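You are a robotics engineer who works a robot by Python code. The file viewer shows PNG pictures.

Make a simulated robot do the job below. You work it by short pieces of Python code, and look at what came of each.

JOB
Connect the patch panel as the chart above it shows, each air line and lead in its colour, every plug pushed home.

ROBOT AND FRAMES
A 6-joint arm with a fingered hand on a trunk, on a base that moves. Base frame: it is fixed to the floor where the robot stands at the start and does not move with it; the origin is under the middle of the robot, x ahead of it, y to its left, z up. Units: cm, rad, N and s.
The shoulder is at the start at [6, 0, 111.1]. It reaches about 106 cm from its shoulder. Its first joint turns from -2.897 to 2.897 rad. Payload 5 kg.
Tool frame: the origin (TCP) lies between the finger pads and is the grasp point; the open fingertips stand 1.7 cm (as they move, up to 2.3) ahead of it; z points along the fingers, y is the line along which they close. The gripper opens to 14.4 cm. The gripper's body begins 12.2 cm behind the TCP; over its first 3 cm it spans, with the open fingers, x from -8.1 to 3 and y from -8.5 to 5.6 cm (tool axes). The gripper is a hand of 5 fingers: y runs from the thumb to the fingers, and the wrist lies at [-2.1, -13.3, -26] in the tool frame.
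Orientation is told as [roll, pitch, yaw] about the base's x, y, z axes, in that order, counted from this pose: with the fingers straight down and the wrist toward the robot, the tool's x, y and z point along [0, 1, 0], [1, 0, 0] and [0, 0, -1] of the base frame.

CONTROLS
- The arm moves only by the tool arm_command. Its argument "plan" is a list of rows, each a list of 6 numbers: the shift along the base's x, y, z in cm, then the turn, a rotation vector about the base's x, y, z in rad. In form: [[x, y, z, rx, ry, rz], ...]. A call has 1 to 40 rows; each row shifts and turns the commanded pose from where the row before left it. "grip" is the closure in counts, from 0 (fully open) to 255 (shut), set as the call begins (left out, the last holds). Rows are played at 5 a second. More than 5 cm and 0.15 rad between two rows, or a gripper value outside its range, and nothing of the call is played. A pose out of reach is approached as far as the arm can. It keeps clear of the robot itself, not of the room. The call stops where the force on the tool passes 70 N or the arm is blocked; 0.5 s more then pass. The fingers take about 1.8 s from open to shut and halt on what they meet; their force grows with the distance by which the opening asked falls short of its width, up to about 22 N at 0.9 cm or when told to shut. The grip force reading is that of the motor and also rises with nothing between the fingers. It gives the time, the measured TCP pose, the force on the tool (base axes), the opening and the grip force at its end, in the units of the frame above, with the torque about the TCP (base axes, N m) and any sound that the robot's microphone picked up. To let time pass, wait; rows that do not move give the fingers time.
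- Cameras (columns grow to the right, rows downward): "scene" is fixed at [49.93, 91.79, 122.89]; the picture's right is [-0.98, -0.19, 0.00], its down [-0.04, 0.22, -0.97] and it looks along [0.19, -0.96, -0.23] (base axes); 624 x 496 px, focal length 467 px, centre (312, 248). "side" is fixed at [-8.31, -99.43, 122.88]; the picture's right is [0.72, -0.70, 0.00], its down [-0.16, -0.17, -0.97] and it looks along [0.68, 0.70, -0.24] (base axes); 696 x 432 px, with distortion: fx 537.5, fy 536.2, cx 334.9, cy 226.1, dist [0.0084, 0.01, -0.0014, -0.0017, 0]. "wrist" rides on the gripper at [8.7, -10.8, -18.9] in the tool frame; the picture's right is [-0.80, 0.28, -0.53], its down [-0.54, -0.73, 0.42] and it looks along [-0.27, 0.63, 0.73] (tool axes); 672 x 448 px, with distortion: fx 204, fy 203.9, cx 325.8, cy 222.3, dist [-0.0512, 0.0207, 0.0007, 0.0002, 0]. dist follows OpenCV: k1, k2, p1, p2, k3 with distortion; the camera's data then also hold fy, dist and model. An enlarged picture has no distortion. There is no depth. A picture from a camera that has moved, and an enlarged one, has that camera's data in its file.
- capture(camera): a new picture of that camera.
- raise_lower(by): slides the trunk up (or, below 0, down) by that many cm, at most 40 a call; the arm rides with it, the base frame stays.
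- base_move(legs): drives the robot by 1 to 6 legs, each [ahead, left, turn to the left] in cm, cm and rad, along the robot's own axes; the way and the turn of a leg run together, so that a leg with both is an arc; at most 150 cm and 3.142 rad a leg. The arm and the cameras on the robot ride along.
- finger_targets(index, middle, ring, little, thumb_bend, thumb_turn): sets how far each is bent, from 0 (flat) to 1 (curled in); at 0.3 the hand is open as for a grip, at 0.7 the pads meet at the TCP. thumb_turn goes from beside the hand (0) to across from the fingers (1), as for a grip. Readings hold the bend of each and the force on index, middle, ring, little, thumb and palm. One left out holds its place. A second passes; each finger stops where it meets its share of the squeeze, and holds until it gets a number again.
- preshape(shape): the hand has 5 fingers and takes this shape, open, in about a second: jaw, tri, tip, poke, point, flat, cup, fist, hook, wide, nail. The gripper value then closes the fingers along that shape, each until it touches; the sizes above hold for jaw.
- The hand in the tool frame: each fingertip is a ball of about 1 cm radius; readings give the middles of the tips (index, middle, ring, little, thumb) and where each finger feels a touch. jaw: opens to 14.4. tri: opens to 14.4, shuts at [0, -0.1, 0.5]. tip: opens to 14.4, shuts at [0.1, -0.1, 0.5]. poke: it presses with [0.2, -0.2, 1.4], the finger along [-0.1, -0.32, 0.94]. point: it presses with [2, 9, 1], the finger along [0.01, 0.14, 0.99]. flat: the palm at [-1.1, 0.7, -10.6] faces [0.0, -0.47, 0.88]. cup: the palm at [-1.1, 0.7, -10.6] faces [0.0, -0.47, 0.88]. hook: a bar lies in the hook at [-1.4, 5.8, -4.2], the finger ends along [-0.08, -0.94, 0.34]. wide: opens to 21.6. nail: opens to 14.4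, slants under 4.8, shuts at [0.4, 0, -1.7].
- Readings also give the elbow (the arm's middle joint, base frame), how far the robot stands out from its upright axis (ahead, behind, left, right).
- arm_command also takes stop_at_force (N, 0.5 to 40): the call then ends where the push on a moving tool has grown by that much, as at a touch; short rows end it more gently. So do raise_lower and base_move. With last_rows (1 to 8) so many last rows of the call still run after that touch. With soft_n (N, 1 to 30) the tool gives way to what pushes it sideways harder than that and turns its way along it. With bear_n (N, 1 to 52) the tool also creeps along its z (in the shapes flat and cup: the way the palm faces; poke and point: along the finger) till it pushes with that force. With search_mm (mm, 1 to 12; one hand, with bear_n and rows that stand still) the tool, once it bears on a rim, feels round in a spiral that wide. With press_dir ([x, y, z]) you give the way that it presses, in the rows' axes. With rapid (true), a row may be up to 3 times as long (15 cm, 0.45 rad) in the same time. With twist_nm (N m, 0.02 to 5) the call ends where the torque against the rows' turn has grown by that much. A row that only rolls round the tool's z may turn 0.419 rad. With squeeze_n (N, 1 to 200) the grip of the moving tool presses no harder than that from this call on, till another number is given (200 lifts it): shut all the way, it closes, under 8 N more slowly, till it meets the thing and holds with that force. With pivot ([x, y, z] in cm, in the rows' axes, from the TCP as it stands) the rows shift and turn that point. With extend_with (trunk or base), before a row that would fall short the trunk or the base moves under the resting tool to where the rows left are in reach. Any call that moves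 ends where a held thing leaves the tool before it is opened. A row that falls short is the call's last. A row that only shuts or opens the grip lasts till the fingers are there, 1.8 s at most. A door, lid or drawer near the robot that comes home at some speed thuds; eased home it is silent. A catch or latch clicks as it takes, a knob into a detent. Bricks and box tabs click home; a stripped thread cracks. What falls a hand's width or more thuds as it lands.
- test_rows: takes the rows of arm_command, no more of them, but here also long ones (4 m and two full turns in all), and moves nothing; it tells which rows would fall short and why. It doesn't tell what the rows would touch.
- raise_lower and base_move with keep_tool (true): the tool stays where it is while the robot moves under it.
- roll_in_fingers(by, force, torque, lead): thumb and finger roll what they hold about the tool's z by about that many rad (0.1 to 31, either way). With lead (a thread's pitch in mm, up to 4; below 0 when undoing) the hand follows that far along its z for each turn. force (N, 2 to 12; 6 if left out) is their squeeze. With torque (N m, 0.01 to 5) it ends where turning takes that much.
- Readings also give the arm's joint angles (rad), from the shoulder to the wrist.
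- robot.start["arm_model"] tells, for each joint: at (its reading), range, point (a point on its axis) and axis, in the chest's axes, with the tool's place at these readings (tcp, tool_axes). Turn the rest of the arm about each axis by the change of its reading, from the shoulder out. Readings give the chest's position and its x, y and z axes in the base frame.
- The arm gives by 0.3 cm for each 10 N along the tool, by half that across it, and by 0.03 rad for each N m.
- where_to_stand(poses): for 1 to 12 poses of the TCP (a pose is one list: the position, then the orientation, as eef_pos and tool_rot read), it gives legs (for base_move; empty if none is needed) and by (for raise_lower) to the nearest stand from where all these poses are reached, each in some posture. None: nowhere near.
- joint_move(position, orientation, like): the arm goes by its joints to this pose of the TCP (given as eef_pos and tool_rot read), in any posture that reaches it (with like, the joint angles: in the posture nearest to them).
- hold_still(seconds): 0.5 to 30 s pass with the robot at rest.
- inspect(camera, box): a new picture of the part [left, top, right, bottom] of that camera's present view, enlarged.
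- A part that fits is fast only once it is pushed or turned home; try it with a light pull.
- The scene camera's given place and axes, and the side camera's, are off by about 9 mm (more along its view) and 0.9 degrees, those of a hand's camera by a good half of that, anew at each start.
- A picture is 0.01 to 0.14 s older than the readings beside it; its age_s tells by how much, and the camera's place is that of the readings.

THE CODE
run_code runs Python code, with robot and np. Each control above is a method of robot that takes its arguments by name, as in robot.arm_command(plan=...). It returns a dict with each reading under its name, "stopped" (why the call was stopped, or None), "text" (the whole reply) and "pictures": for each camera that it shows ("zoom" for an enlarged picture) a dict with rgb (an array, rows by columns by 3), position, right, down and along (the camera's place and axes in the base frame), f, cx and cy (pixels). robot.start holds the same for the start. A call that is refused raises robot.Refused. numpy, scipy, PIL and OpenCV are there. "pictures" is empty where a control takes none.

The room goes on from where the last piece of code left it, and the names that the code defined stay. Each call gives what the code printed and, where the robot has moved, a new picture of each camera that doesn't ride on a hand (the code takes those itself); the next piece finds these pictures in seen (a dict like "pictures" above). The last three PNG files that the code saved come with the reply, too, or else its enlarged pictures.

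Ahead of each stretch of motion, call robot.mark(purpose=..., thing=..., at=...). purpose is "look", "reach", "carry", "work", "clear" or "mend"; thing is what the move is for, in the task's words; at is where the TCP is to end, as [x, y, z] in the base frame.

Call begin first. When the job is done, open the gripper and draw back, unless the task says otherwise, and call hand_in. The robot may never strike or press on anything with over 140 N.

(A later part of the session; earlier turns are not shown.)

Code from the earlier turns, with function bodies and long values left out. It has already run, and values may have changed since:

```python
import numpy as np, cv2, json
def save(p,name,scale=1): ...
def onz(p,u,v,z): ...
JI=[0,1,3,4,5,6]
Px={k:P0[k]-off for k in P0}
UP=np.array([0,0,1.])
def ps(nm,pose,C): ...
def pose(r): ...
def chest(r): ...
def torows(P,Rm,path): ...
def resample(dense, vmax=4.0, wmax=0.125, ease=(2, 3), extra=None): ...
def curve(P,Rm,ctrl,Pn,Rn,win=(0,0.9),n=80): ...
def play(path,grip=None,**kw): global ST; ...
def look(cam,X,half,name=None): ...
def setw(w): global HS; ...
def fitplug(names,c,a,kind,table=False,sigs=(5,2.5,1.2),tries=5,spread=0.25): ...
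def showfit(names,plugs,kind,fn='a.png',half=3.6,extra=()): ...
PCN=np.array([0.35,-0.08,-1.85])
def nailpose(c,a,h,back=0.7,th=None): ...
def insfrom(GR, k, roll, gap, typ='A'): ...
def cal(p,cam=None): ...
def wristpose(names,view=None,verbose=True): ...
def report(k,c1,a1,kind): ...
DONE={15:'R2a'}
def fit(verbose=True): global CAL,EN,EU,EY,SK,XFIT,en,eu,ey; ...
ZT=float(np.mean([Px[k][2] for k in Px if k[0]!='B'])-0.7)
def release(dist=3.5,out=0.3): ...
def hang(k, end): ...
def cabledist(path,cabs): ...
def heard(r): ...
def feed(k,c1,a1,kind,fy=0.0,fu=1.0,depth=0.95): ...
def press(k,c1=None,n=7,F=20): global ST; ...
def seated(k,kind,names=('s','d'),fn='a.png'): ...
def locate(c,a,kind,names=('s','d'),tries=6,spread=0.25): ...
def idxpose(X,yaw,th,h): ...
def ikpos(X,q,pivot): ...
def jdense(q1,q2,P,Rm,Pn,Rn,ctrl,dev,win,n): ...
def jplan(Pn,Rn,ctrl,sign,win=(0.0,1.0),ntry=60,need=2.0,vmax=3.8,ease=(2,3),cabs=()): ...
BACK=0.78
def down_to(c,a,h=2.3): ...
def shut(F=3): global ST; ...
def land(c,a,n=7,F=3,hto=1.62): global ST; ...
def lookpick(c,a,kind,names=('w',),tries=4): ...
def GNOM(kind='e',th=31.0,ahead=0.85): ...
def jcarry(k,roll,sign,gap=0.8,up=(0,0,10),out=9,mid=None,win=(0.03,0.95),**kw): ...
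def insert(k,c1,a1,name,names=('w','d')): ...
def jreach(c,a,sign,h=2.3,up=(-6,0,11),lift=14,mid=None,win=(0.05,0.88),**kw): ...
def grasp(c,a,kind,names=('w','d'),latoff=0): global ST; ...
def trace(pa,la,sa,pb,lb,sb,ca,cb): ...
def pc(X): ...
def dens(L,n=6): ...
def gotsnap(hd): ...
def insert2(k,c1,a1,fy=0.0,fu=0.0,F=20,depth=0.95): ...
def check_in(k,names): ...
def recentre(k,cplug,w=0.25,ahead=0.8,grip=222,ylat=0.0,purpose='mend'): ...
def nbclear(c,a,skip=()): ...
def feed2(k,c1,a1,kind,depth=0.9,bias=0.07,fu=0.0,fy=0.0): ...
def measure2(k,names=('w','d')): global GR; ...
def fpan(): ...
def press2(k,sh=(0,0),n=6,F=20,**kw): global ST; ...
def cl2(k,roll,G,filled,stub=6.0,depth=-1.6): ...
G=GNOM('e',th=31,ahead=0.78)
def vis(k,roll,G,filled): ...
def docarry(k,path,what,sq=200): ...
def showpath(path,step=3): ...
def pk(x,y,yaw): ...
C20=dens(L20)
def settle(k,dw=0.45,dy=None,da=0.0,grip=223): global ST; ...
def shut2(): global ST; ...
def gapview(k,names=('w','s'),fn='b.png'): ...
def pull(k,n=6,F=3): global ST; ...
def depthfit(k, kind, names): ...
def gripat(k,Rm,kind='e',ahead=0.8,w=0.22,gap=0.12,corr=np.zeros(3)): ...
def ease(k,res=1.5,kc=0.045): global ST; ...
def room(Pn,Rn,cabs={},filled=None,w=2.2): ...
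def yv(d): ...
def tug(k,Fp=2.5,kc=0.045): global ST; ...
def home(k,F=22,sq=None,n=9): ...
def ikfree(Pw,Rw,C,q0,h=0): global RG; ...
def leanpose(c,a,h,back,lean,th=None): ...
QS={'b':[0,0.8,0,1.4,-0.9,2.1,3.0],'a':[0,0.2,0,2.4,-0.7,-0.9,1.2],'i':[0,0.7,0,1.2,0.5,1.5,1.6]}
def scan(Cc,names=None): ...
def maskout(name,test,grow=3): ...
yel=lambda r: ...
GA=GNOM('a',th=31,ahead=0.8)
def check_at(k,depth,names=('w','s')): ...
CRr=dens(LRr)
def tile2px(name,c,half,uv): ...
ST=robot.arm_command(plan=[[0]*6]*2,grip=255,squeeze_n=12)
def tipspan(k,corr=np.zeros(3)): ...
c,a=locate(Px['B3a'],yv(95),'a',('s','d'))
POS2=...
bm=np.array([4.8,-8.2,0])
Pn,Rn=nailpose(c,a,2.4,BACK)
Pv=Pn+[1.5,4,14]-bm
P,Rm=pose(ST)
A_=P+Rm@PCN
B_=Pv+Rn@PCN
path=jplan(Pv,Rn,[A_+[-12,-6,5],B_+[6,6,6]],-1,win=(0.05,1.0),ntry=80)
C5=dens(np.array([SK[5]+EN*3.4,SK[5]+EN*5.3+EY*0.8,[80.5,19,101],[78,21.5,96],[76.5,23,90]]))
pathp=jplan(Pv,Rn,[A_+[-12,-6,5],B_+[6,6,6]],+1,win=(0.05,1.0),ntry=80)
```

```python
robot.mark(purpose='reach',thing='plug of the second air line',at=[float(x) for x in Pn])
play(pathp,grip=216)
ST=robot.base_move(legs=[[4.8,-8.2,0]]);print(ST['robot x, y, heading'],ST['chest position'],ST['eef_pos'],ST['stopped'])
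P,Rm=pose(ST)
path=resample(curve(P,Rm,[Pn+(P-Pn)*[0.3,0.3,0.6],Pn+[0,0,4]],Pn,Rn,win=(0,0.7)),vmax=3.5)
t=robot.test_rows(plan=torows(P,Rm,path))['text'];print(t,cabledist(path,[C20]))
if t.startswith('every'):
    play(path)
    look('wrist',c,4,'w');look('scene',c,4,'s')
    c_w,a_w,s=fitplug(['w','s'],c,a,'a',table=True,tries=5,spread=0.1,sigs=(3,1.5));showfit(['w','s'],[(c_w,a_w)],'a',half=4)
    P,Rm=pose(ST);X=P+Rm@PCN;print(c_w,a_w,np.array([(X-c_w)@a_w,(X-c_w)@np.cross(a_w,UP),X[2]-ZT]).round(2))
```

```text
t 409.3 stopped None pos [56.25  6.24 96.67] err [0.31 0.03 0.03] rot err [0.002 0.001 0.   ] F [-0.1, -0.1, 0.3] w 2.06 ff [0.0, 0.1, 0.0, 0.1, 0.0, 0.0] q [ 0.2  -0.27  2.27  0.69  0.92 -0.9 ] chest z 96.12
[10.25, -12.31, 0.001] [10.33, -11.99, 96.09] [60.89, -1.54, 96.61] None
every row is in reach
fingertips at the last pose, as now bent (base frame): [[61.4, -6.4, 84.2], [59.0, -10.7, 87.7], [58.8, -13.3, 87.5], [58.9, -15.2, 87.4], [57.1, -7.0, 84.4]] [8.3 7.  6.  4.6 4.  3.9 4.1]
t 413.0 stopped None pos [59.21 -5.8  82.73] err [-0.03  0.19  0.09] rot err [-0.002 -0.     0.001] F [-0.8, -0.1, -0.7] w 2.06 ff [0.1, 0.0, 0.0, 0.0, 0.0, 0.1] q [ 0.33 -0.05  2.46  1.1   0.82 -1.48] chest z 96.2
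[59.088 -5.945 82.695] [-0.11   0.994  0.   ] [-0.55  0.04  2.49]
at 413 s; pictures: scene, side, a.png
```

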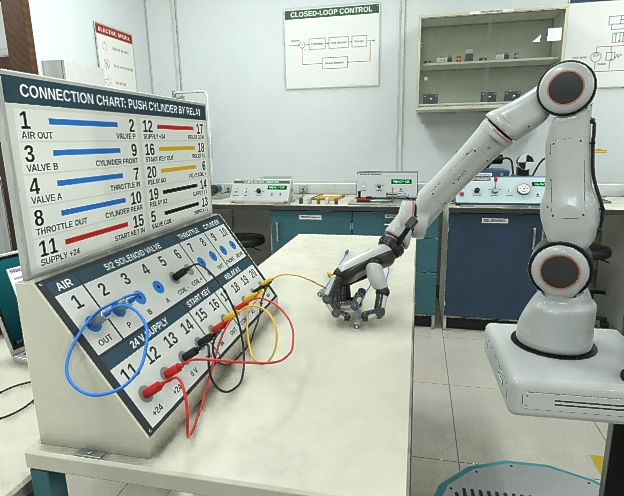

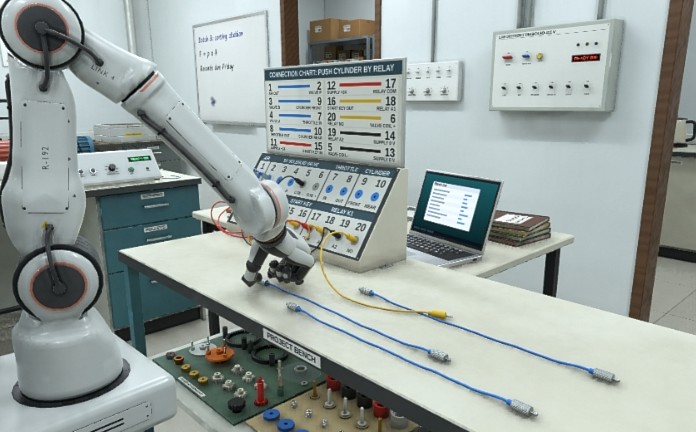

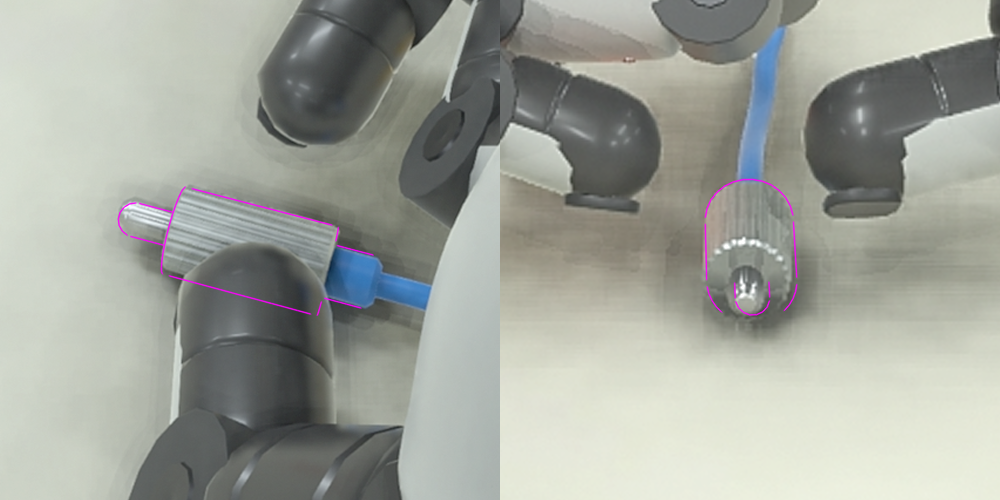

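```python
c=(c+c_w)/2;a=(a+a_w);a/=np.linalg.norm(a)
grasp(c,a,'a',('w','s'),latoff=-0.1)
GR=GNOM('a',th=31,ahead=0.85)
cl2(7,-100,GR,list(DONE),depth=-1.3)
path=jcarry(7,-100,+1,gap=0.85,up=(0,0,15),out=11)
showpath(path,3);print(cabledist(path,[C20]),cabledist(path,[CRr]))
```

```text
landed h 1.45 along -0.72 lat 0.07 F [-0.2, 1.4, 3.4] [-0.16, -0.05, 2.04] ff [1.9, 0.0, 0.0, 0.0, 1.3, 0.0] touch [[-0.34, 1.39, -0.69], None, None, None, [-0.3, -2.56, -0.73]]
{'t': 415.9, 'stopped': None, 'eef_pos': [59.11, -6.17, 81.46], 'force': [-1.4, 0.0, 1.0], 'mean force': [-0.26, -0.05, 2.7], 'width': 1.0, 'grip_force': 4.6, 'finger forces': [2.0, 0.0, 0.0, 0.0, 3.2, 0.1], 'touch': [[0.33, 0.52, -1.35], None, None, None, [0.02, -1.34, -1.34]]} tips [0.51, 1.27, -1.54] [0.35, -1.7, -1.93] []
7 -100 cam 2.0/5.3 table 11.7 {} [0.08 0.66 1.15 0.41 1.69 1.72]
jplan cost 33.1 dev [-0.39 -0.06  0.32] rows 25 clear [0.4 2.7 3.9] from [ 0.34 -0.01  2.46  1.13  0.83 -1.55] to [0.08 0.6  1.22 0.42 1.68 1.71] | every row is in reach
[59.2 -6.8 84.7] z [-0.02  0.52 -0.85] a [-0.11  0.99  0.01] [ 1.7 13.6 12.3]
[61.4 -5.5 92.1] z [-0.07  0.68 -0.73] a [0.1  0.97 0.2 ] [ 7.5 13.7  9.8]
[64.4 -3.9 96.4] z [-0.09  0.8  -0.59] a [0.36 0.89 0.28] [10.5 12.9  8.1]
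[67.6 -2.2 99.4] z [-0.04  0.89 -0.46] a [0.62 0.74 0.26] [13.  12.1  7.1]
[ 71.   -0.5 101.5] z [ 0.09  0.93 -0.36] a [0.83 0.53 0.15] [14.2 11.4  6.5]
[ 74.6   1.1 103. ] z [ 0.23  0.94 -0.26] a [ 0.95  0.31 -0.01] [14.7 10.7  6.4]
[ 78.5   2.6 103.7] z [ 0.38  0.9  -0.2 ] a [ 0.97  0.12 -0.23] [15.   9.6  5.7]
[ 83.    3.9 103.1] z [ 0.5   0.85 -0.17] a [ 0.88 -0.   -0.47] [14.8  6.7  5.1]
[ 86.8   4.3 100.8] z [ 0.53  0.83 -0.17] a [ 0.82 -0.02 -0.58] [13.   2.7  3.9]
[4.1 3.7 3.7 3.7 3.8 3.9 4.2 4.5 4.9 5.3 5.5 5.8 6.2 6.6 7.1 7.6 7.9 8.2 8.5 8.9 9.2 9.5 9.6 9.4 9.1] [16.6 16.2 15.7 14.9 14.2 13.6 13.  12.5 12.  11.5 11.  10.5 10.   9.5  9.1  8.6  8.2  7.9  7.6  7.4  6.8  6.2  5.8  5.3  5. ]
at 416 s; pictures: scene, side, a.png
```

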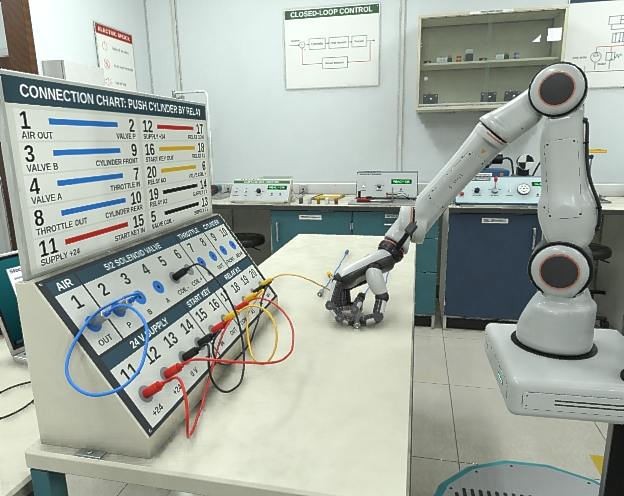

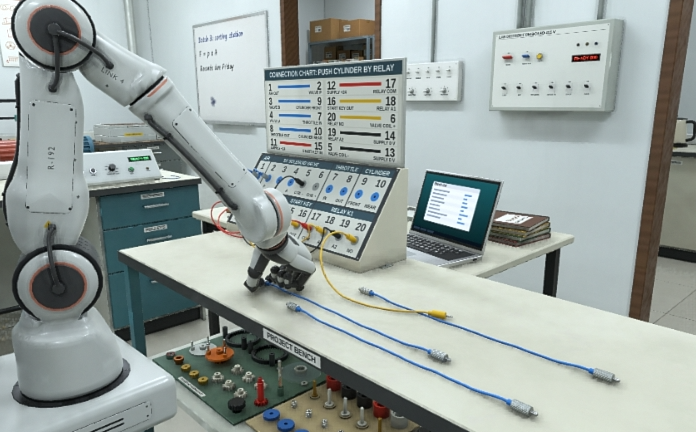

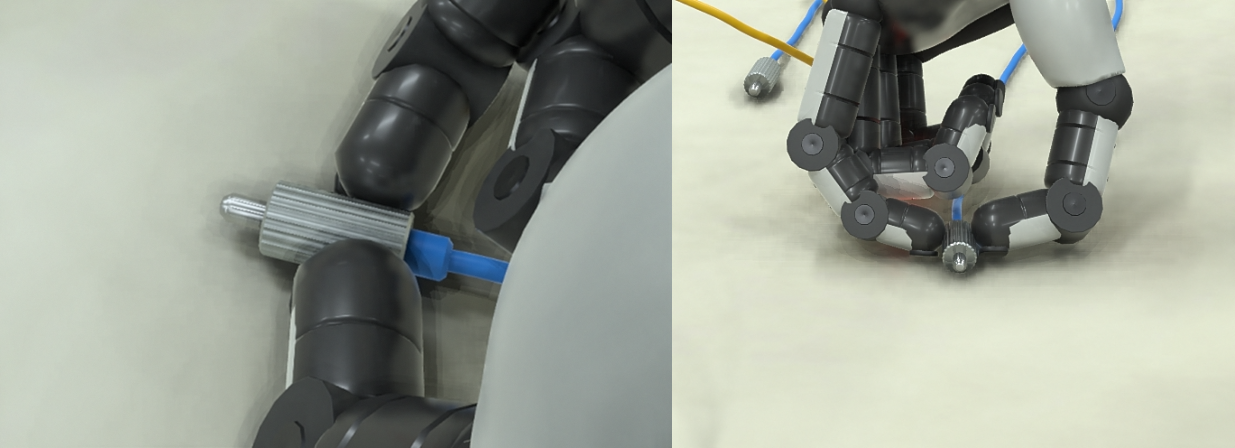

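```python
def measure3(k,names=('w','s'),kind=None,ahead=0.9):
    global GR,CORR
    kind=kind or GR['kind'];P,Rm=pose(ST);X=SK[k]+EN*2
    look('wrist',X,4,'w');look('wrist',SK[k]+EY*9*np.sign(EY@(Rm@[8.7,-10.8,-18.9])),6,'w_b');x=wristpose(['w','w_b']);CORR=x[:3]
    if 's' in names: look('scene',X,4,'s')
    if 'd' in names: look('side',X,4,'d')
    ft=np.array(ST['fingertips']);rng=np.random.default_rng(2);res=[]
    for i,ah in enumerate((ahead,ahead-0.2,ahead+0.2,ahead,ahead,ahead)):
        Gn=GNOM(kind,th=31,ahead=ah);cn=Gn['c'].copy();cn[1]=(ft[0,1]+ft[4,1])/2-0.03
        c0=P+CORR+Rm@cn+(rng.normal(0,0.07,3) if i>2 else 0)
        cc,aa,s=fitplug(list(names),c0,Rm@Gn['a'],kind,tries=1,sigs=(2.5,1.3))
        ct=Rm.T@(cc-P-CORR);at=Rm.T@aa
        pen=((ct[1]-cn[1])/0.1)**2+((np.degrees(np.arctan2(at[2],at[0]))-30.5)/2.5)**2+((at[1]+0.03)/0.045)**2
        res.append((s-1.5*pen,cc,aa,s))
    res.sort(key=lambda r:-r[0]);_,c1,a1,s=res[0];report(k,c1,a1,kind);print('scores',[round(r[0]) for r in res],'spread',np.round([np.linalg.norm(r[1]-c1) for r in res],2))
    showfit(list(names),[(c1,a1)],kind,extra=[[SK[k],SK[k]+EN*0.6]],half=3.2)
    GR=dict(c=Rm.T@(c1-P),a=Rm.T@a1,kind=kind);return c1,a1
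docarry(7,path,'air line plug',sq=14)
c1,a1=measure3(7)
```

```text
t 421.8 stopped None pos [ 87.47   6.08 100.48] err [-0.09  0.04 -0.14] rot err [ 0.003 -0.009  0.006] F [0.6, -0.1, 0.0] w 0.49 ff [9.8, 0.0, 0.0, 0.1, 9.3, 0.0] q [0.08 0.59 1.23 0.42 1.68 1.7 ] chest z 96.19
{'t': 421.8, 'stopped': None, 'eef_pos': [87.47, 6.08, 100.48], 'force': [0.6, -0.1, 0.0], 'mean force': None, 'width': 0.49, 'grip_force': 6.3, 'finger forces': [9.8, 0.0, 0.0, 0.1, 9.3, 0.0], 'touch': [[0.27, 0.5, -1.08], None, None, None, [0.42, -0.81, -0.91]]} tips [0.52, 1.2, -1.62] [0.46, -1.57, -1.86] []
wrist rings [3, 4, 5, 6, 7, 8, 14, 5, 6, 7, 8, 9, 16, 17, 18] corr [ 0.129  0.11   0.061 -0.001  0.003  0.001] res 0.04972228912472154
tip (y,u,n) [ 0.01 -0.01  0.68] axis err deg (y,u) [-0.8  0.3] tool c [ 0.854 -0.231 -0.728] a [ 0.867 -0.02   0.497]
scores [72, 72, 71, 71, 71, 70] spread [0.   0.01 0.09 0.09 0.09 0.1 ]
at 422 s; pictures: scene, side, a.png
```

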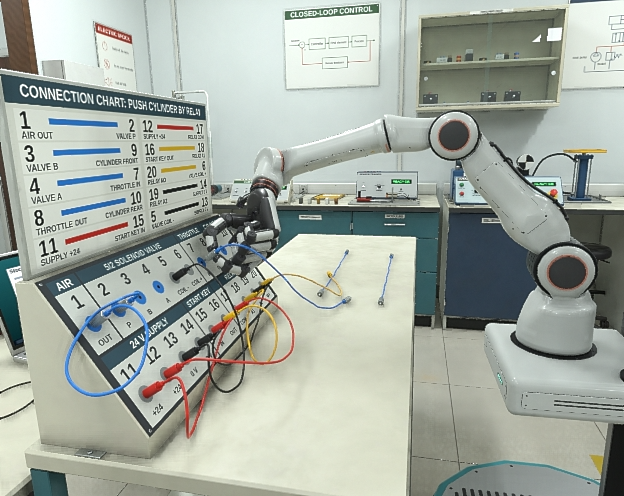

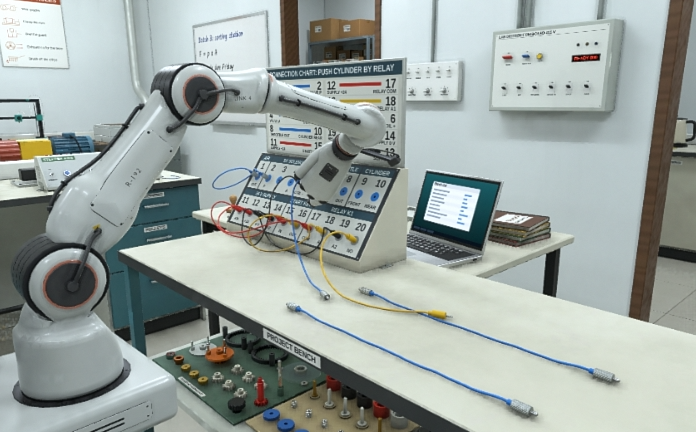

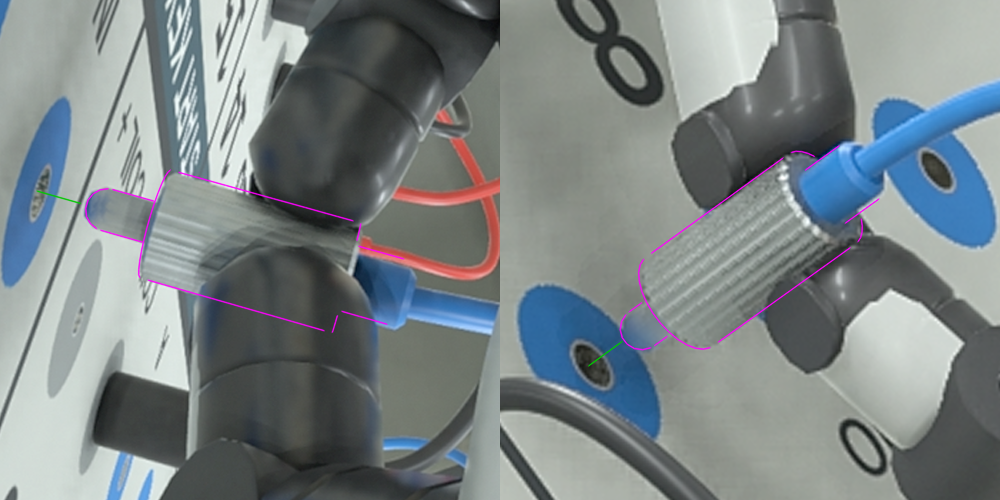

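```python
d=feed2(7,c1,a1,'a',depth=0.7,bias=0.0);print(fpan());Pfed=pose(ST)[0]
ok=False
if d>0.25:
    shut2();print(fpan())
    hd=press2(7,(-0.08,0.0),n=10,F=24)
    ok=gotsnap(hd)
    if ok: tug(7,Fp=1.5)
tipspan(7,CORR);gapview(7)
```

```text
t 424.2 stopped stopped in row 9: the force on the tool changed by as much as was asked; the commanded pose now lies on the row's line, as far along as the tool got pos [88.68  6.2  99.98] err [0.07 0.17 0.27] rot err [-0.004  0.01  -0.003] F [-1.9, 0.3, 0.5] w 0.43 ff [13.8, 0.0, 0.1, 0.1, 13.6, 0.1] q [0.08 0.63 1.18 0.41 1.69 1.71] chest z 96.18
depth by arm 0.60 F 1.8 [-0.01, -0.02, -0.01] [0.48, 1.25, -1.47] [0.19, -1.45, -1.8] []
[ 0.2 -0.7  1.8]
{'t': 425.0, 'stopped': None, 'eef_pos': [88.63, 6.25, 100.0], 'force': [-2.0, 0.9, 0.5], 'mean force': [-2.58, 0.11, 0.4], 'width': 0.39, 'grip_force': 20.8, 'finger forces': [15.2, 0.0, 0.0, 0.1, 14.3, 0.0], 'touch': [[0.53, 0.48, -0.93], None, None, None, [0.34, -0.6, -1.04]]} tips [0.48, 1.25, -1.47] [0.19, -1.45, -1.8] []
[ 0.8 -0.8  1.9]
press: F(y,u,n) [-0.2 -8.1 23.4] moved [-0.08 -0.14 -0.92] ff 37.5 20.5 w 0.34 [0.91, 1.19, -1.47] [-0.07, -1.31, -1.79] stopped None []
    [-0.11 -1.3   1.05]    [-0.36  1.23  1.98]    [ 0.29 -0.77  0.59]    [0.36 0.61 1.11]
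at 427 s; pictures: scene, side, b.png
```

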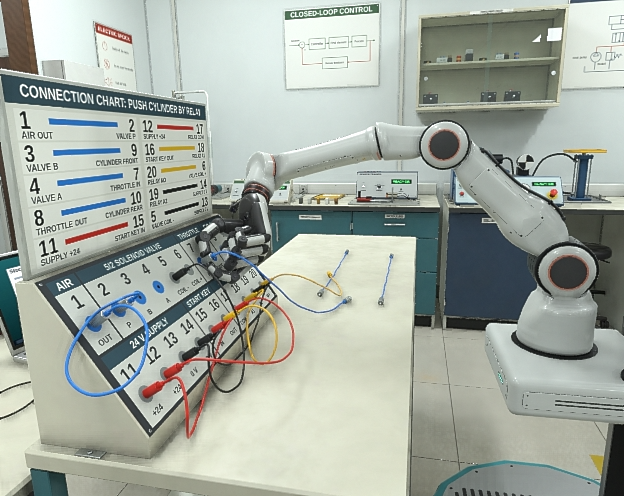

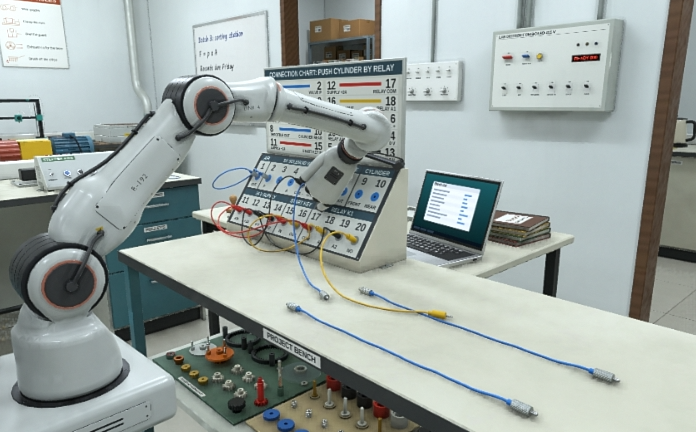

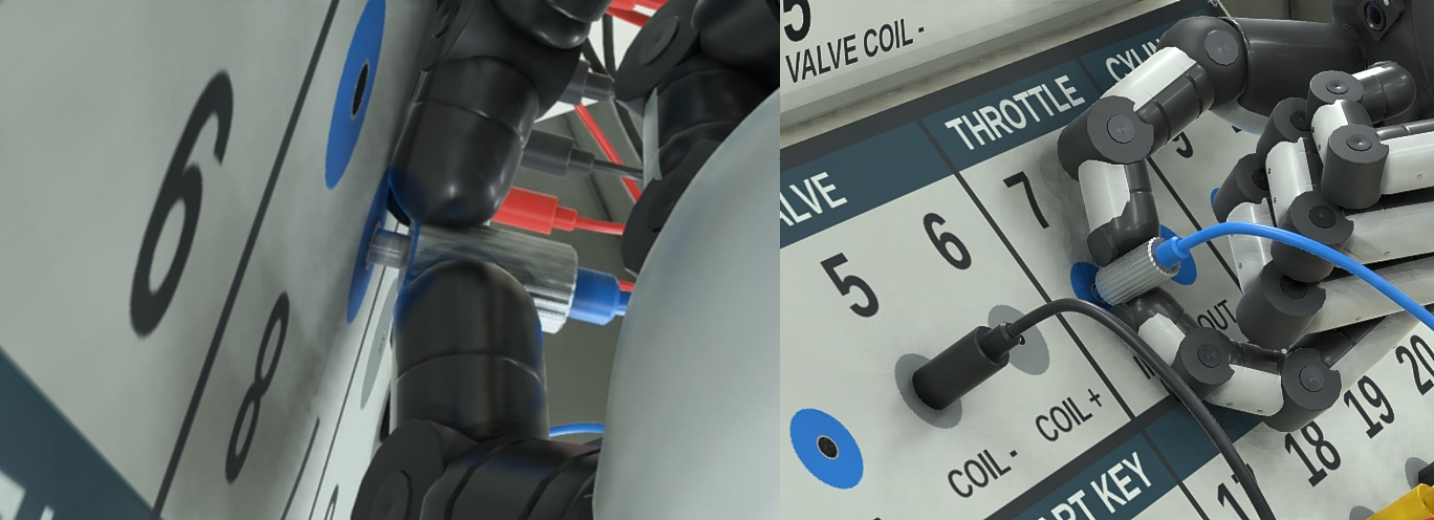

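```python
def toshoulder(k,gap=0.58,purpose='work',kind='a'):
    global ST
    f=fpan();P,Rm=pose(ST)
    Pn=gripat(k,Rm,kind=kind,gap=gap,corr=CORR,ahead=2.0,w=0.08)
    robot.mark(purpose=purpose,thing='air plug into socket %d'%k,at=[float(x) for x in Pn-EN*0.6])
    if f[2]>8:
        dd=EN*f[2]*0.042
        ST=robot.arm_command(plan=[[float(x) for x in dd*g]+[0,0,0] for g in (0.6,0.4)],grip=225)
        P,Rm=pose(ST);Pn=gripat(k,Rm,kind=kind,gap=gap,corr=CORR,ahead=2.0,w=0.08);sp=np.zeros(3);fr=((0.6,0.15),(1,0.55),(1,0.9),(1,1))
    else: sp=EN*max(f[2],0)*0.03;fr=((0.1,0.0),(0.7,0.25),(1,0.7),(1,1))
    d=Pn-P;dl=d-EN*(d@EN);dn=EN*(d@EN)
    play([(P+sp+dl*f_+dn*g,Rm) for f_,g in fr],grip=225)
    dd=pose(ST)[0]-Pn;off=np.array([dd@EY,dd@EU,dd@EN]);print('off',off.round(2),fpan());return off
def pushshoulder(k,off,F=26):
    global ST
    if np.abs(off).max()>0.17:
        sh=-(EY*off[0]+EU*off[1]+EN*off[2]);ST=robot.arm_command(plan=[[float(x) for x in sh]+[0,0,0]])
    ST=robot.arm_command(plan=[[0]*6]*2,grip=255,squeeze_n=12);print('shut',ST['width'],ST['finger forces'],fpan());tipspan(k,CORR)
    hd=press2(k,(-0.15,-0.05),n=9,F=F,grip=255,squeeze_n=200);tipspan(k,CORR)
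    return gotsnap(hd)
off=toshoulder(7,purpose='mend');gapview(7)
```

```text
t 430.3 stopped None pos [ 87.44   6.57 100.75] err [-0.11  0.05  0.14] rot err [0. 0. 0.] F [-0.5, 0.4, -0.5] w 1.86 ff [0.0, 0.0, 0.0, 0.0, 0.1, 0.0] q [0.07 0.59 1.23 0.42 1.68 1.72] chest z 96.05
off [0.05 0.05 0.17] [ 0.4 -0.7  0.1]
at 430 s; pictures: scene, side, b.png
```

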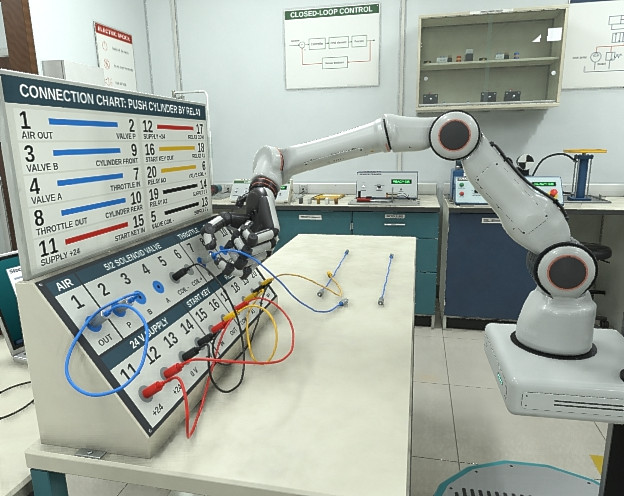

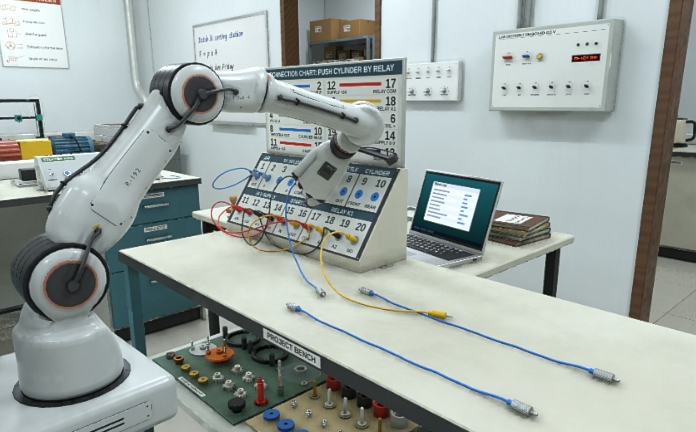

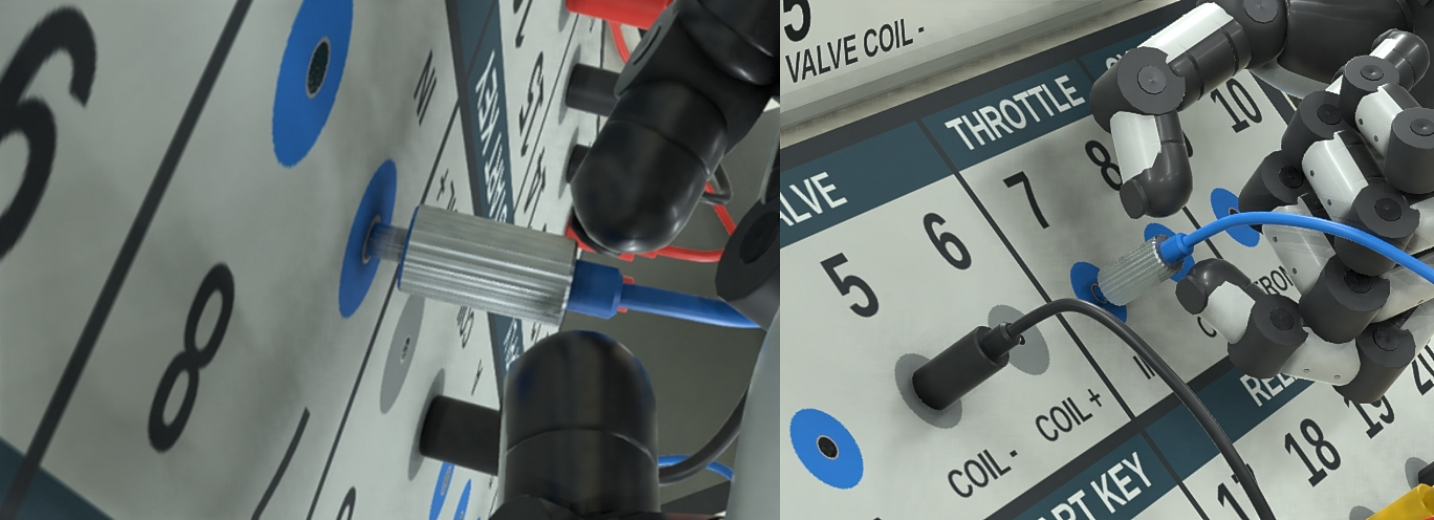

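```python
robot.mark(purpose='work',thing='air plug into socket 7',at=[float(x) for x in pose(ST)[0]-EN*0.8])
ok=pushshoulder(7,np.zeros(3));gapview(7)
```

```text
shut 0.51 [6.0, 0.1, 0.0, 0.0, 5.1, 0.0] [ 0.3 -0.6  2.6]
    [ 0.27 -1.27  3.84]    [-0.21  1.3   3.99]    [ 0.37 -0.68  3.18]    [0.34 0.6  3.15]
press: F(y,u,n) [-1.  -2.6 25.5] moved [-0.18  0.04 -0.85] ff 32.4 19.5 w 0.39 [0.49, 1.15, -1.64] [0.14, -1.2, -1.75] stopped None ['heard: snap']
    [ 0.1  -1.24  3.  ]    [-0.26  1.09  3.3 ]    [ 0.31 -0.64  2.42]    [0.28 0.6  2.33]
at 434 s; pictures: scene, side, b.png
```

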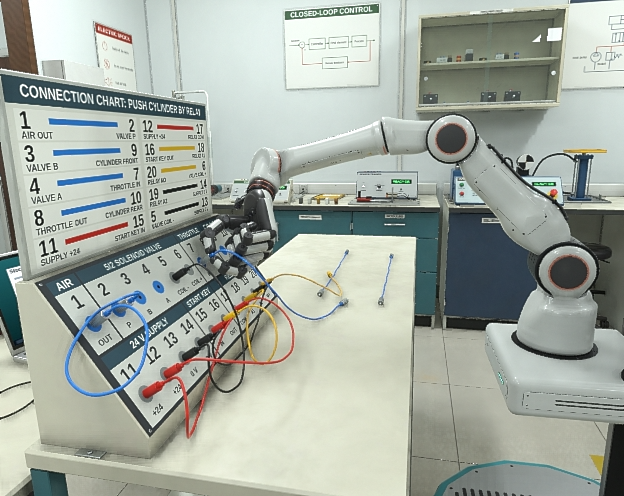

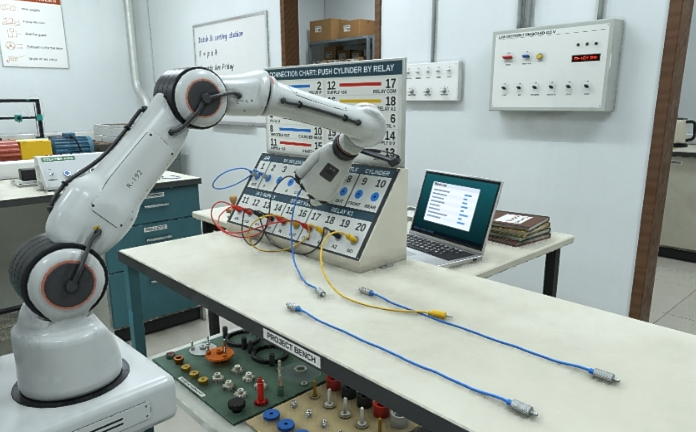

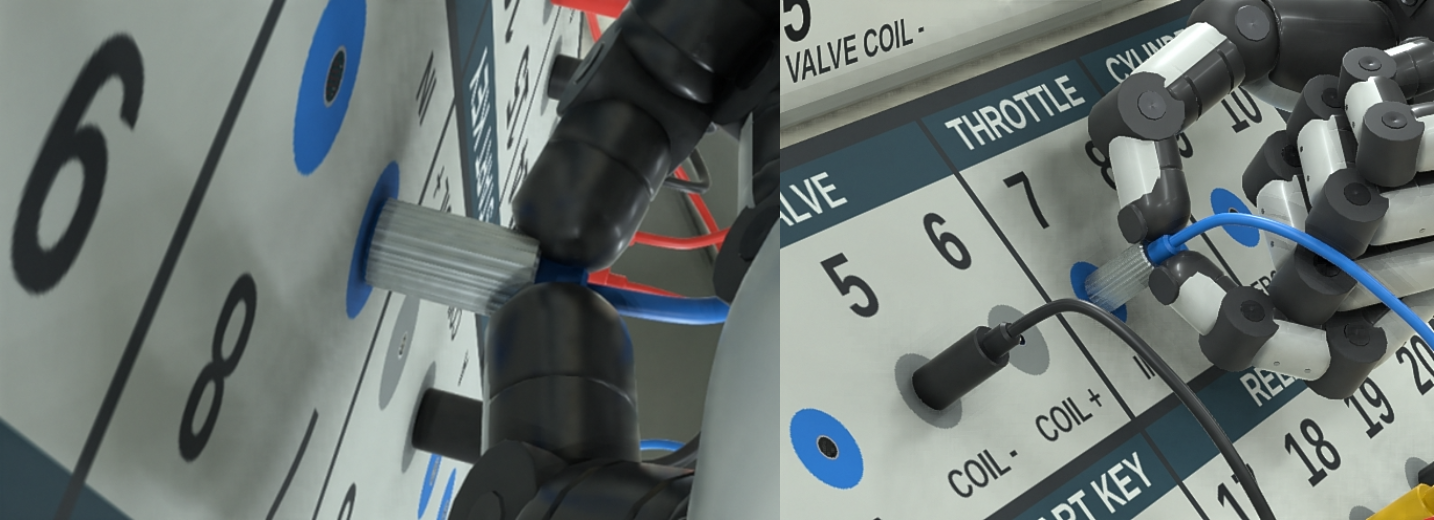

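```python
tug(7,Fp=1.0,kc=0.055);release(dist=3.2);DONE[7]='B3a';gapview(7)
sd=robot.capture(camera='side')['pictures']['side'];p=robot.inspect(camera='side',box=[280,230,380,320])['pictures']['zoom'];save(p,'c.png',1.2)
g=onz(cal(sd,'side'),321,292,ZT+0.7);print(g)
c,a=locate(g,yv(-105),'a',('s','d'),tries=10,spread=0.4)
```

```text
tug: F [ 0.6  2.2 -4. ] moved 0.27 []
t 438.7 stopped None pos [ 84.4    4.27 101.95] err [-0.32  0.18  0.02] rot err [ 0.001  0.002 -0.001] F [-0.2, -0.1, 0.0] w 2.48 ff [0.0, 0.1, 0.0, 0.0, 0.0, 0.0] q [0.12 0.5  1.34 0.4  1.71 1.67] chest z 96.21
[ 63.938 -19.852  82.695]
plug [ 63.738 -19.87   82.695] [-0.365 -0.931  0.   ] yaw -111.4 score 62
at 439 s; pictures: scene, side, b.png, c.png, a.png
```

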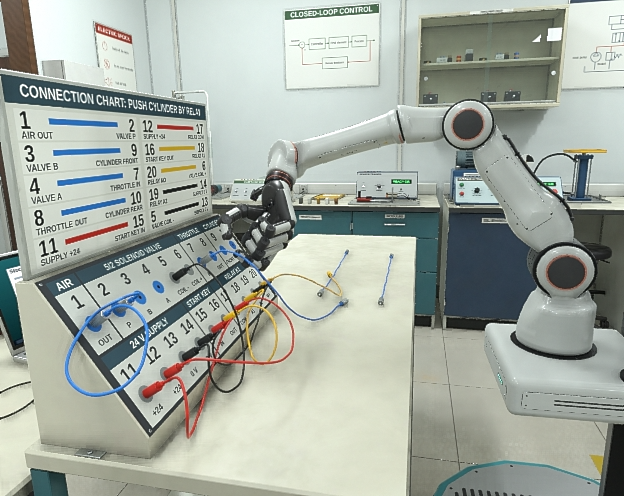

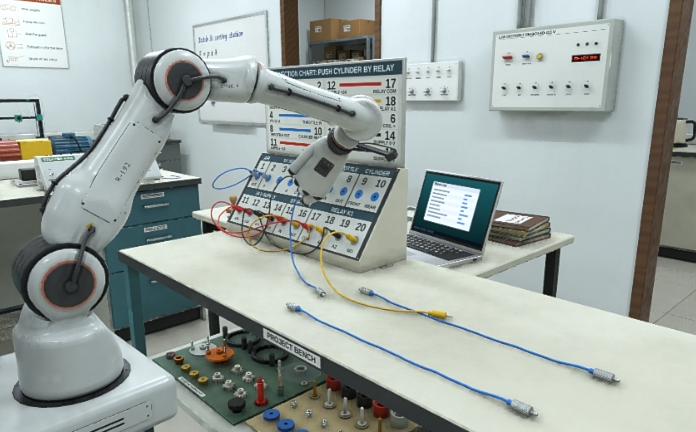

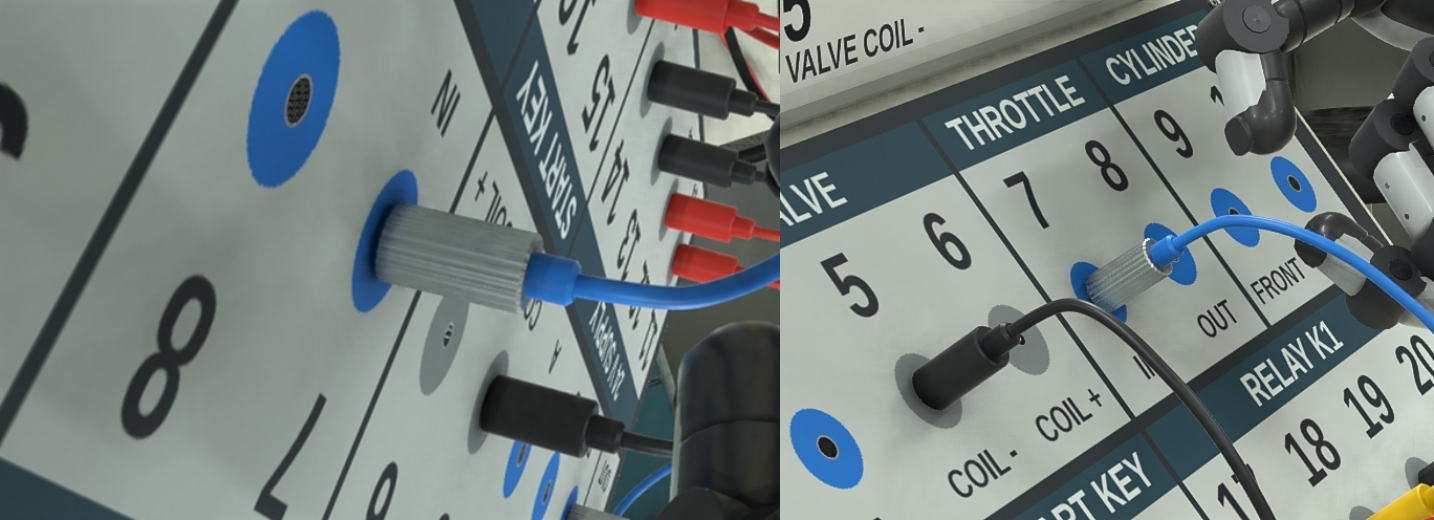

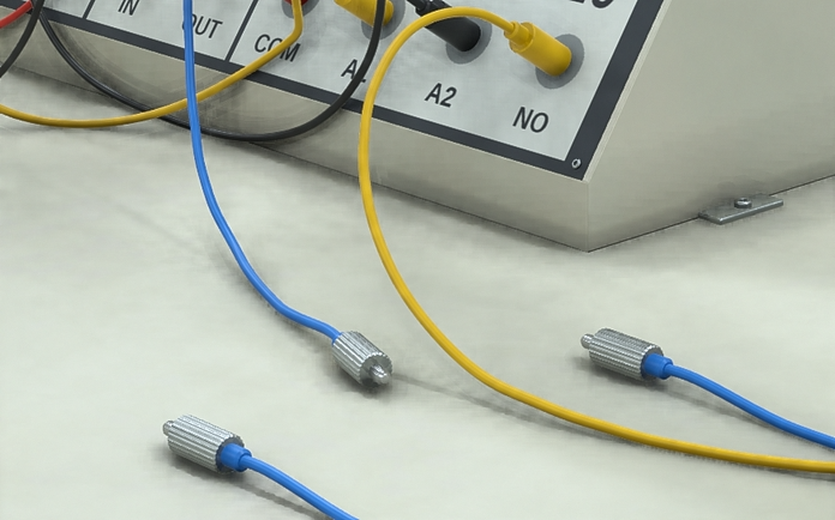

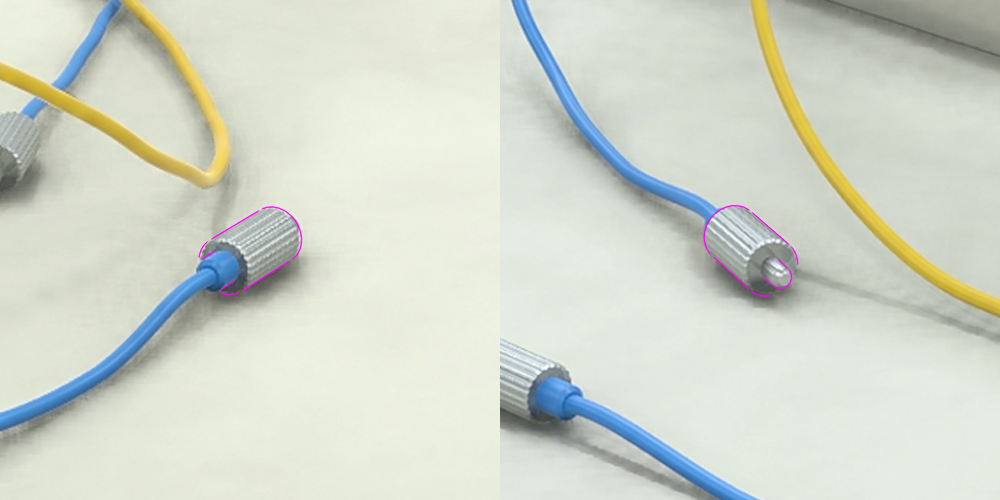

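```python
ps_=robot.inspect(camera='scene',box=[200,235,370,335])['pictures']['zoom'];save(ps_,'b.png',1.6)
pd_=p
aP=a.copy();aH=yv(-107)
cc=c-aP*0.78+aH*BACK
Cnow=chest(ST)[0];print(ikfree(*nailpose(cc,aH,1.3,BACK),Cnow,QS['b'])[0][JI].round(2),room(*nailpose(cc,aH,1.3,BACK),{'Y':C20}))
```

```text
[-0.05  0.76  1.33 -1.09  2.36  2.82] panel 2.4(26) | 20: 2.9 stub 0.8(24) | Y [(9, -2.2), (23, -1.2), (8, -0.4)]
at 439 s; pictures: b.png
```

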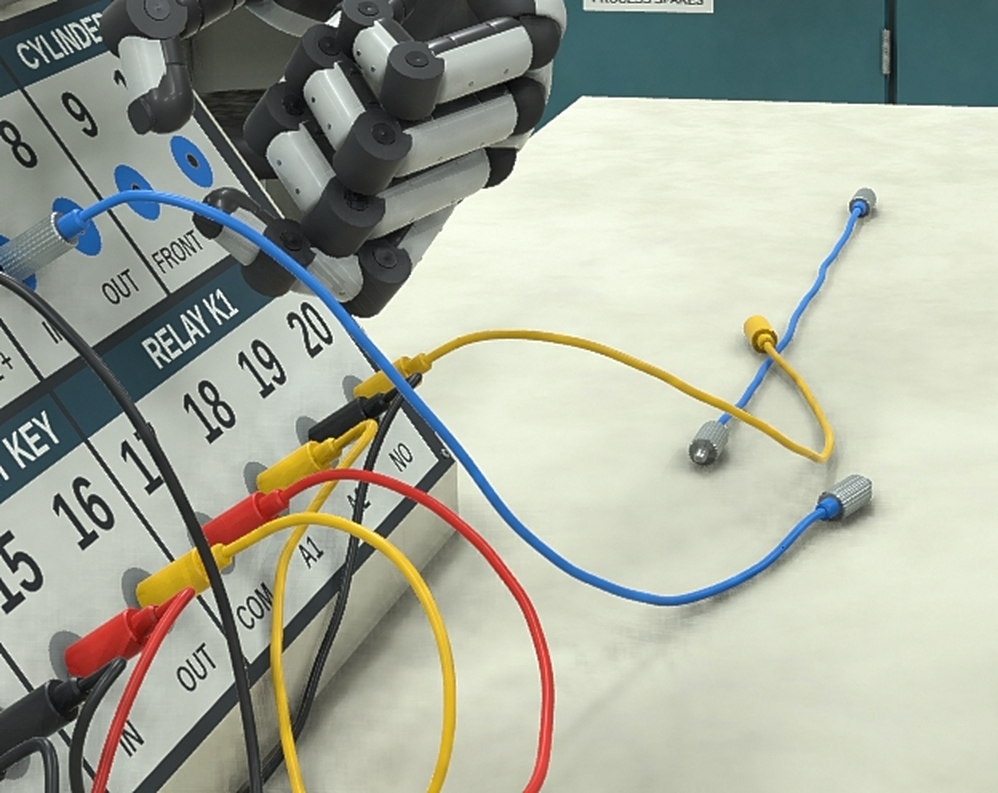

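```python
L20=trace(pd_,[(505,22),(460,10),(415,27),(380,68),(364,140),(372,220),(405,295),(455,355),(520,400),(620,433),(720,455),(830,465)],1.2,ps_,[(430,358),(470,338),(520,335),(590,345),(660,373),(730,408),(785,442),(822,458),(830,435),(810,395),(775,355)],1.6,'side','scene');print(L20.round(1));C20=dens(L20)
LB=trace(pd_,[(188,5),(190,90),(200,170),(228,240),(275,303),(332,333)],1.2,ps_,[(85,215),(140,196),(210,210),(290,265),(360,340),(440,440),(510,520),(590,580),(670,601),(750,572),(818,517)],1.6,'side','scene');LB=np.vstack([SK[7]+EN*3.4,SK[7]+EN*6,[78,3,99.5],LB]);print(LB.round(1));CB=dens(LB)
print(room(*nailpose(cc,aH,1.3,BACK),{'Y':C20,'B':CB}))
Pn,Rn=nailpose(cc,aH,2.7,BACK);P,Rm=pose(ST);setw(2.3);A_=P+Rm@PCN;B_=Pn+Rn@PCN
path=jplan(Pn,Rn,[A_+[-12,-8,5],np.array([57,-14,104]),np.array([55,-18,90]),B_+[-6,1,0.8]],+1,win=(0.05,0.75))
showpath(path,2);print(cabledist(path,[C20]));print(cabledist(path,[CB]));print(cabledist(path,[dens(np.array([Px['B2a']-[0,2,0],Px['B2a']+[0,2.2,0]]))])-0.7)
```

```text
[[ 78.3 -12.8  91.4]
 [ 77.8 -10.9  91.8]
 [ 74.5 -11.6  91.7]
 [ 71.7 -12.5  90.8]
 [ 69.  -14.4  88.8]
 [ 67.  -17.   86.7]
 [ 65.7 -20.1  84.8]
 [ 65.2 -23.2  83.4]
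 [ 65.6 -26.1  82.3]
 [ 65.9 -30.6  82.3]
 [ 67.  -34.3  82.2]
 [ 68.4 -37.8  82.4]]
[[ 87.3   5.  100.6]
 [ 85.2   5.  102.1]
 [ 78.    3.   99.5]
 [ 74.1   2.2  90.3]
 [ 72.2  -0.   87.3]
 [ 70.4  -2.8  84.8]
 [ 68.9  -6.3  83. ]
 [ 66.6 -11.8  82.2]
 [ 67.1 -14.4  81.3]]
panel 2.4(26) | 20: 2.9 stub 0.8(24) | Y [(23, -0.6), (24, 0.1), (8, 0.1)] | B [(16, 1.2), (15, 1.4), (13, 1.7)]
jplan cost 25.2 dev [-0.08 -0.16  0.07] rows 21 clear [1.8 3.2 2.6] from [0.12 0.5  1.34 0.4  1.71 1.67] to [-0.05  0.74  1.32 -1.12  2.41  2.78] | every row is in reach
[ 82.5   1.7 102.6] z [ 0.54  0.82 -0.18] a [ 0.81 -0.05 -0.59] [14.6  7.3  4. ]
[ 76.8  -2.  103.9] z [ 0.58  0.77 -0.28] a [ 0.76 -0.16 -0.63] [16.4 12.4  8.8]
[ 70.9  -5.8 103.7] z [ 0.59  0.64 -0.49] a [ 0.66 -0.34 -0.67] [17.2 16.6 12.9]
[ 66.5  -8.8 102.4] z [ 0.56  0.48 -0.68] a [ 0.54 -0.52 -0.66] [16.5 18.8 15.1]
[ 63.3 -11.2 100.4] z [ 0.48  0.3  -0.83] a [ 0.4  -0.68 -0.61] [15.2 19.5 14.8]
[ 60.9 -13.2  98.1] z [ 0.37  0.1  -0.93] a [ 0.25 -0.81 -0.53] [13.6 19.3 14.3]
[ 59.4 -14.8  95.6] z [ 0.22 -0.09 -0.97] a [ 0.09 -0.91 -0.41] [11.8 18.4 14.1]
[ 58.5 -16.1  93. ] z [ 0.06 -0.28 -0.96] a [-0.06 -0.97 -0.24] [ 9.8 17.1 14.2]
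[ 58.4 -17.2  90. ] z [-0.09 -0.45 -0.89] a [-0.18 -0.98 -0.05] [ 7.2 12.7 11.8]
[ 61.1 -18.6  85.7] z [-0.18 -0.51 -0.84] a [-0.26 -0.97  0.05] [2.6 5.3 4.6]
[ 64.  -19.1  84.7] z [-0.15 -0.51 -0.85] a [-0.27 -0.96  0.04] [1.8 3.2 2.8]
[ 8.6  9.1 10.4 11.1 11.4 11.5 11.9 12.  11.8 11.2 10.3  9.4  8.4  7.3  6.3  5.2  3.9  2.1 -0.5 -0.  -0.5]
[ 0.4  1.3  4.8  8.3 11.2 13.2 14.5 15.7 16.6 16.4 16.  15.3 14.3 12.9 11.7 10.4  8.5  5.5  4.2  2.9  2.5]
[28.2 26.4 24.5 23.  21.8 20.  18.6 17.5 16.4 14.9 13.6 12.4 11.3 10.2  9.1  7.8  6.3  4.6  2.9  3.5  4.1]
at 439 s; pictures: scene, side
```

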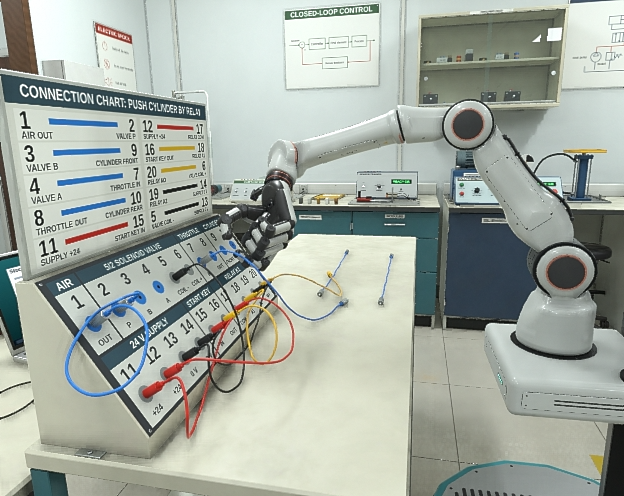

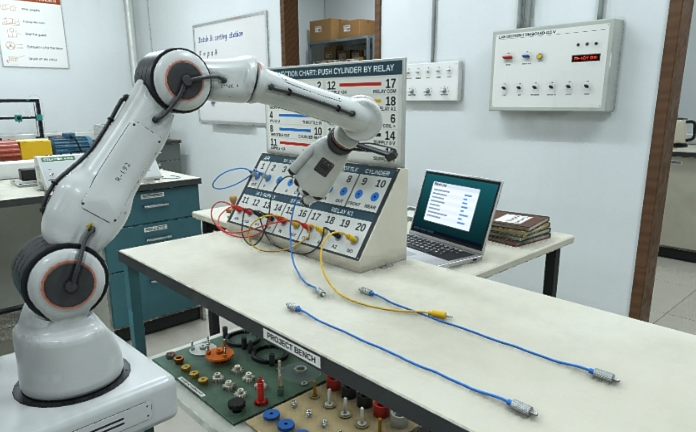

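```python
cB3,aB3=c.copy(),aP.copy()
g=onz(cal(sd,'side'),437,314,ZT+0.7);print(g)
cY,aY=locate(g,yv(-75),'e',('s','d'),tries=8,spread=0.3)
pd2=look('side',cY,5);save(pd2,'c.png',1.3)
ps2=look('scene',cY,5);save(ps2,'b.png',1.3)
```

```text
[ 71.198 -44.161  82.695]
plug [ 71.223 -44.548  82.695] [ 0.318 -0.948  0.   ] yaw -71.4 score 90
at 439 s; pictures: a.png, c.png, b.png
```

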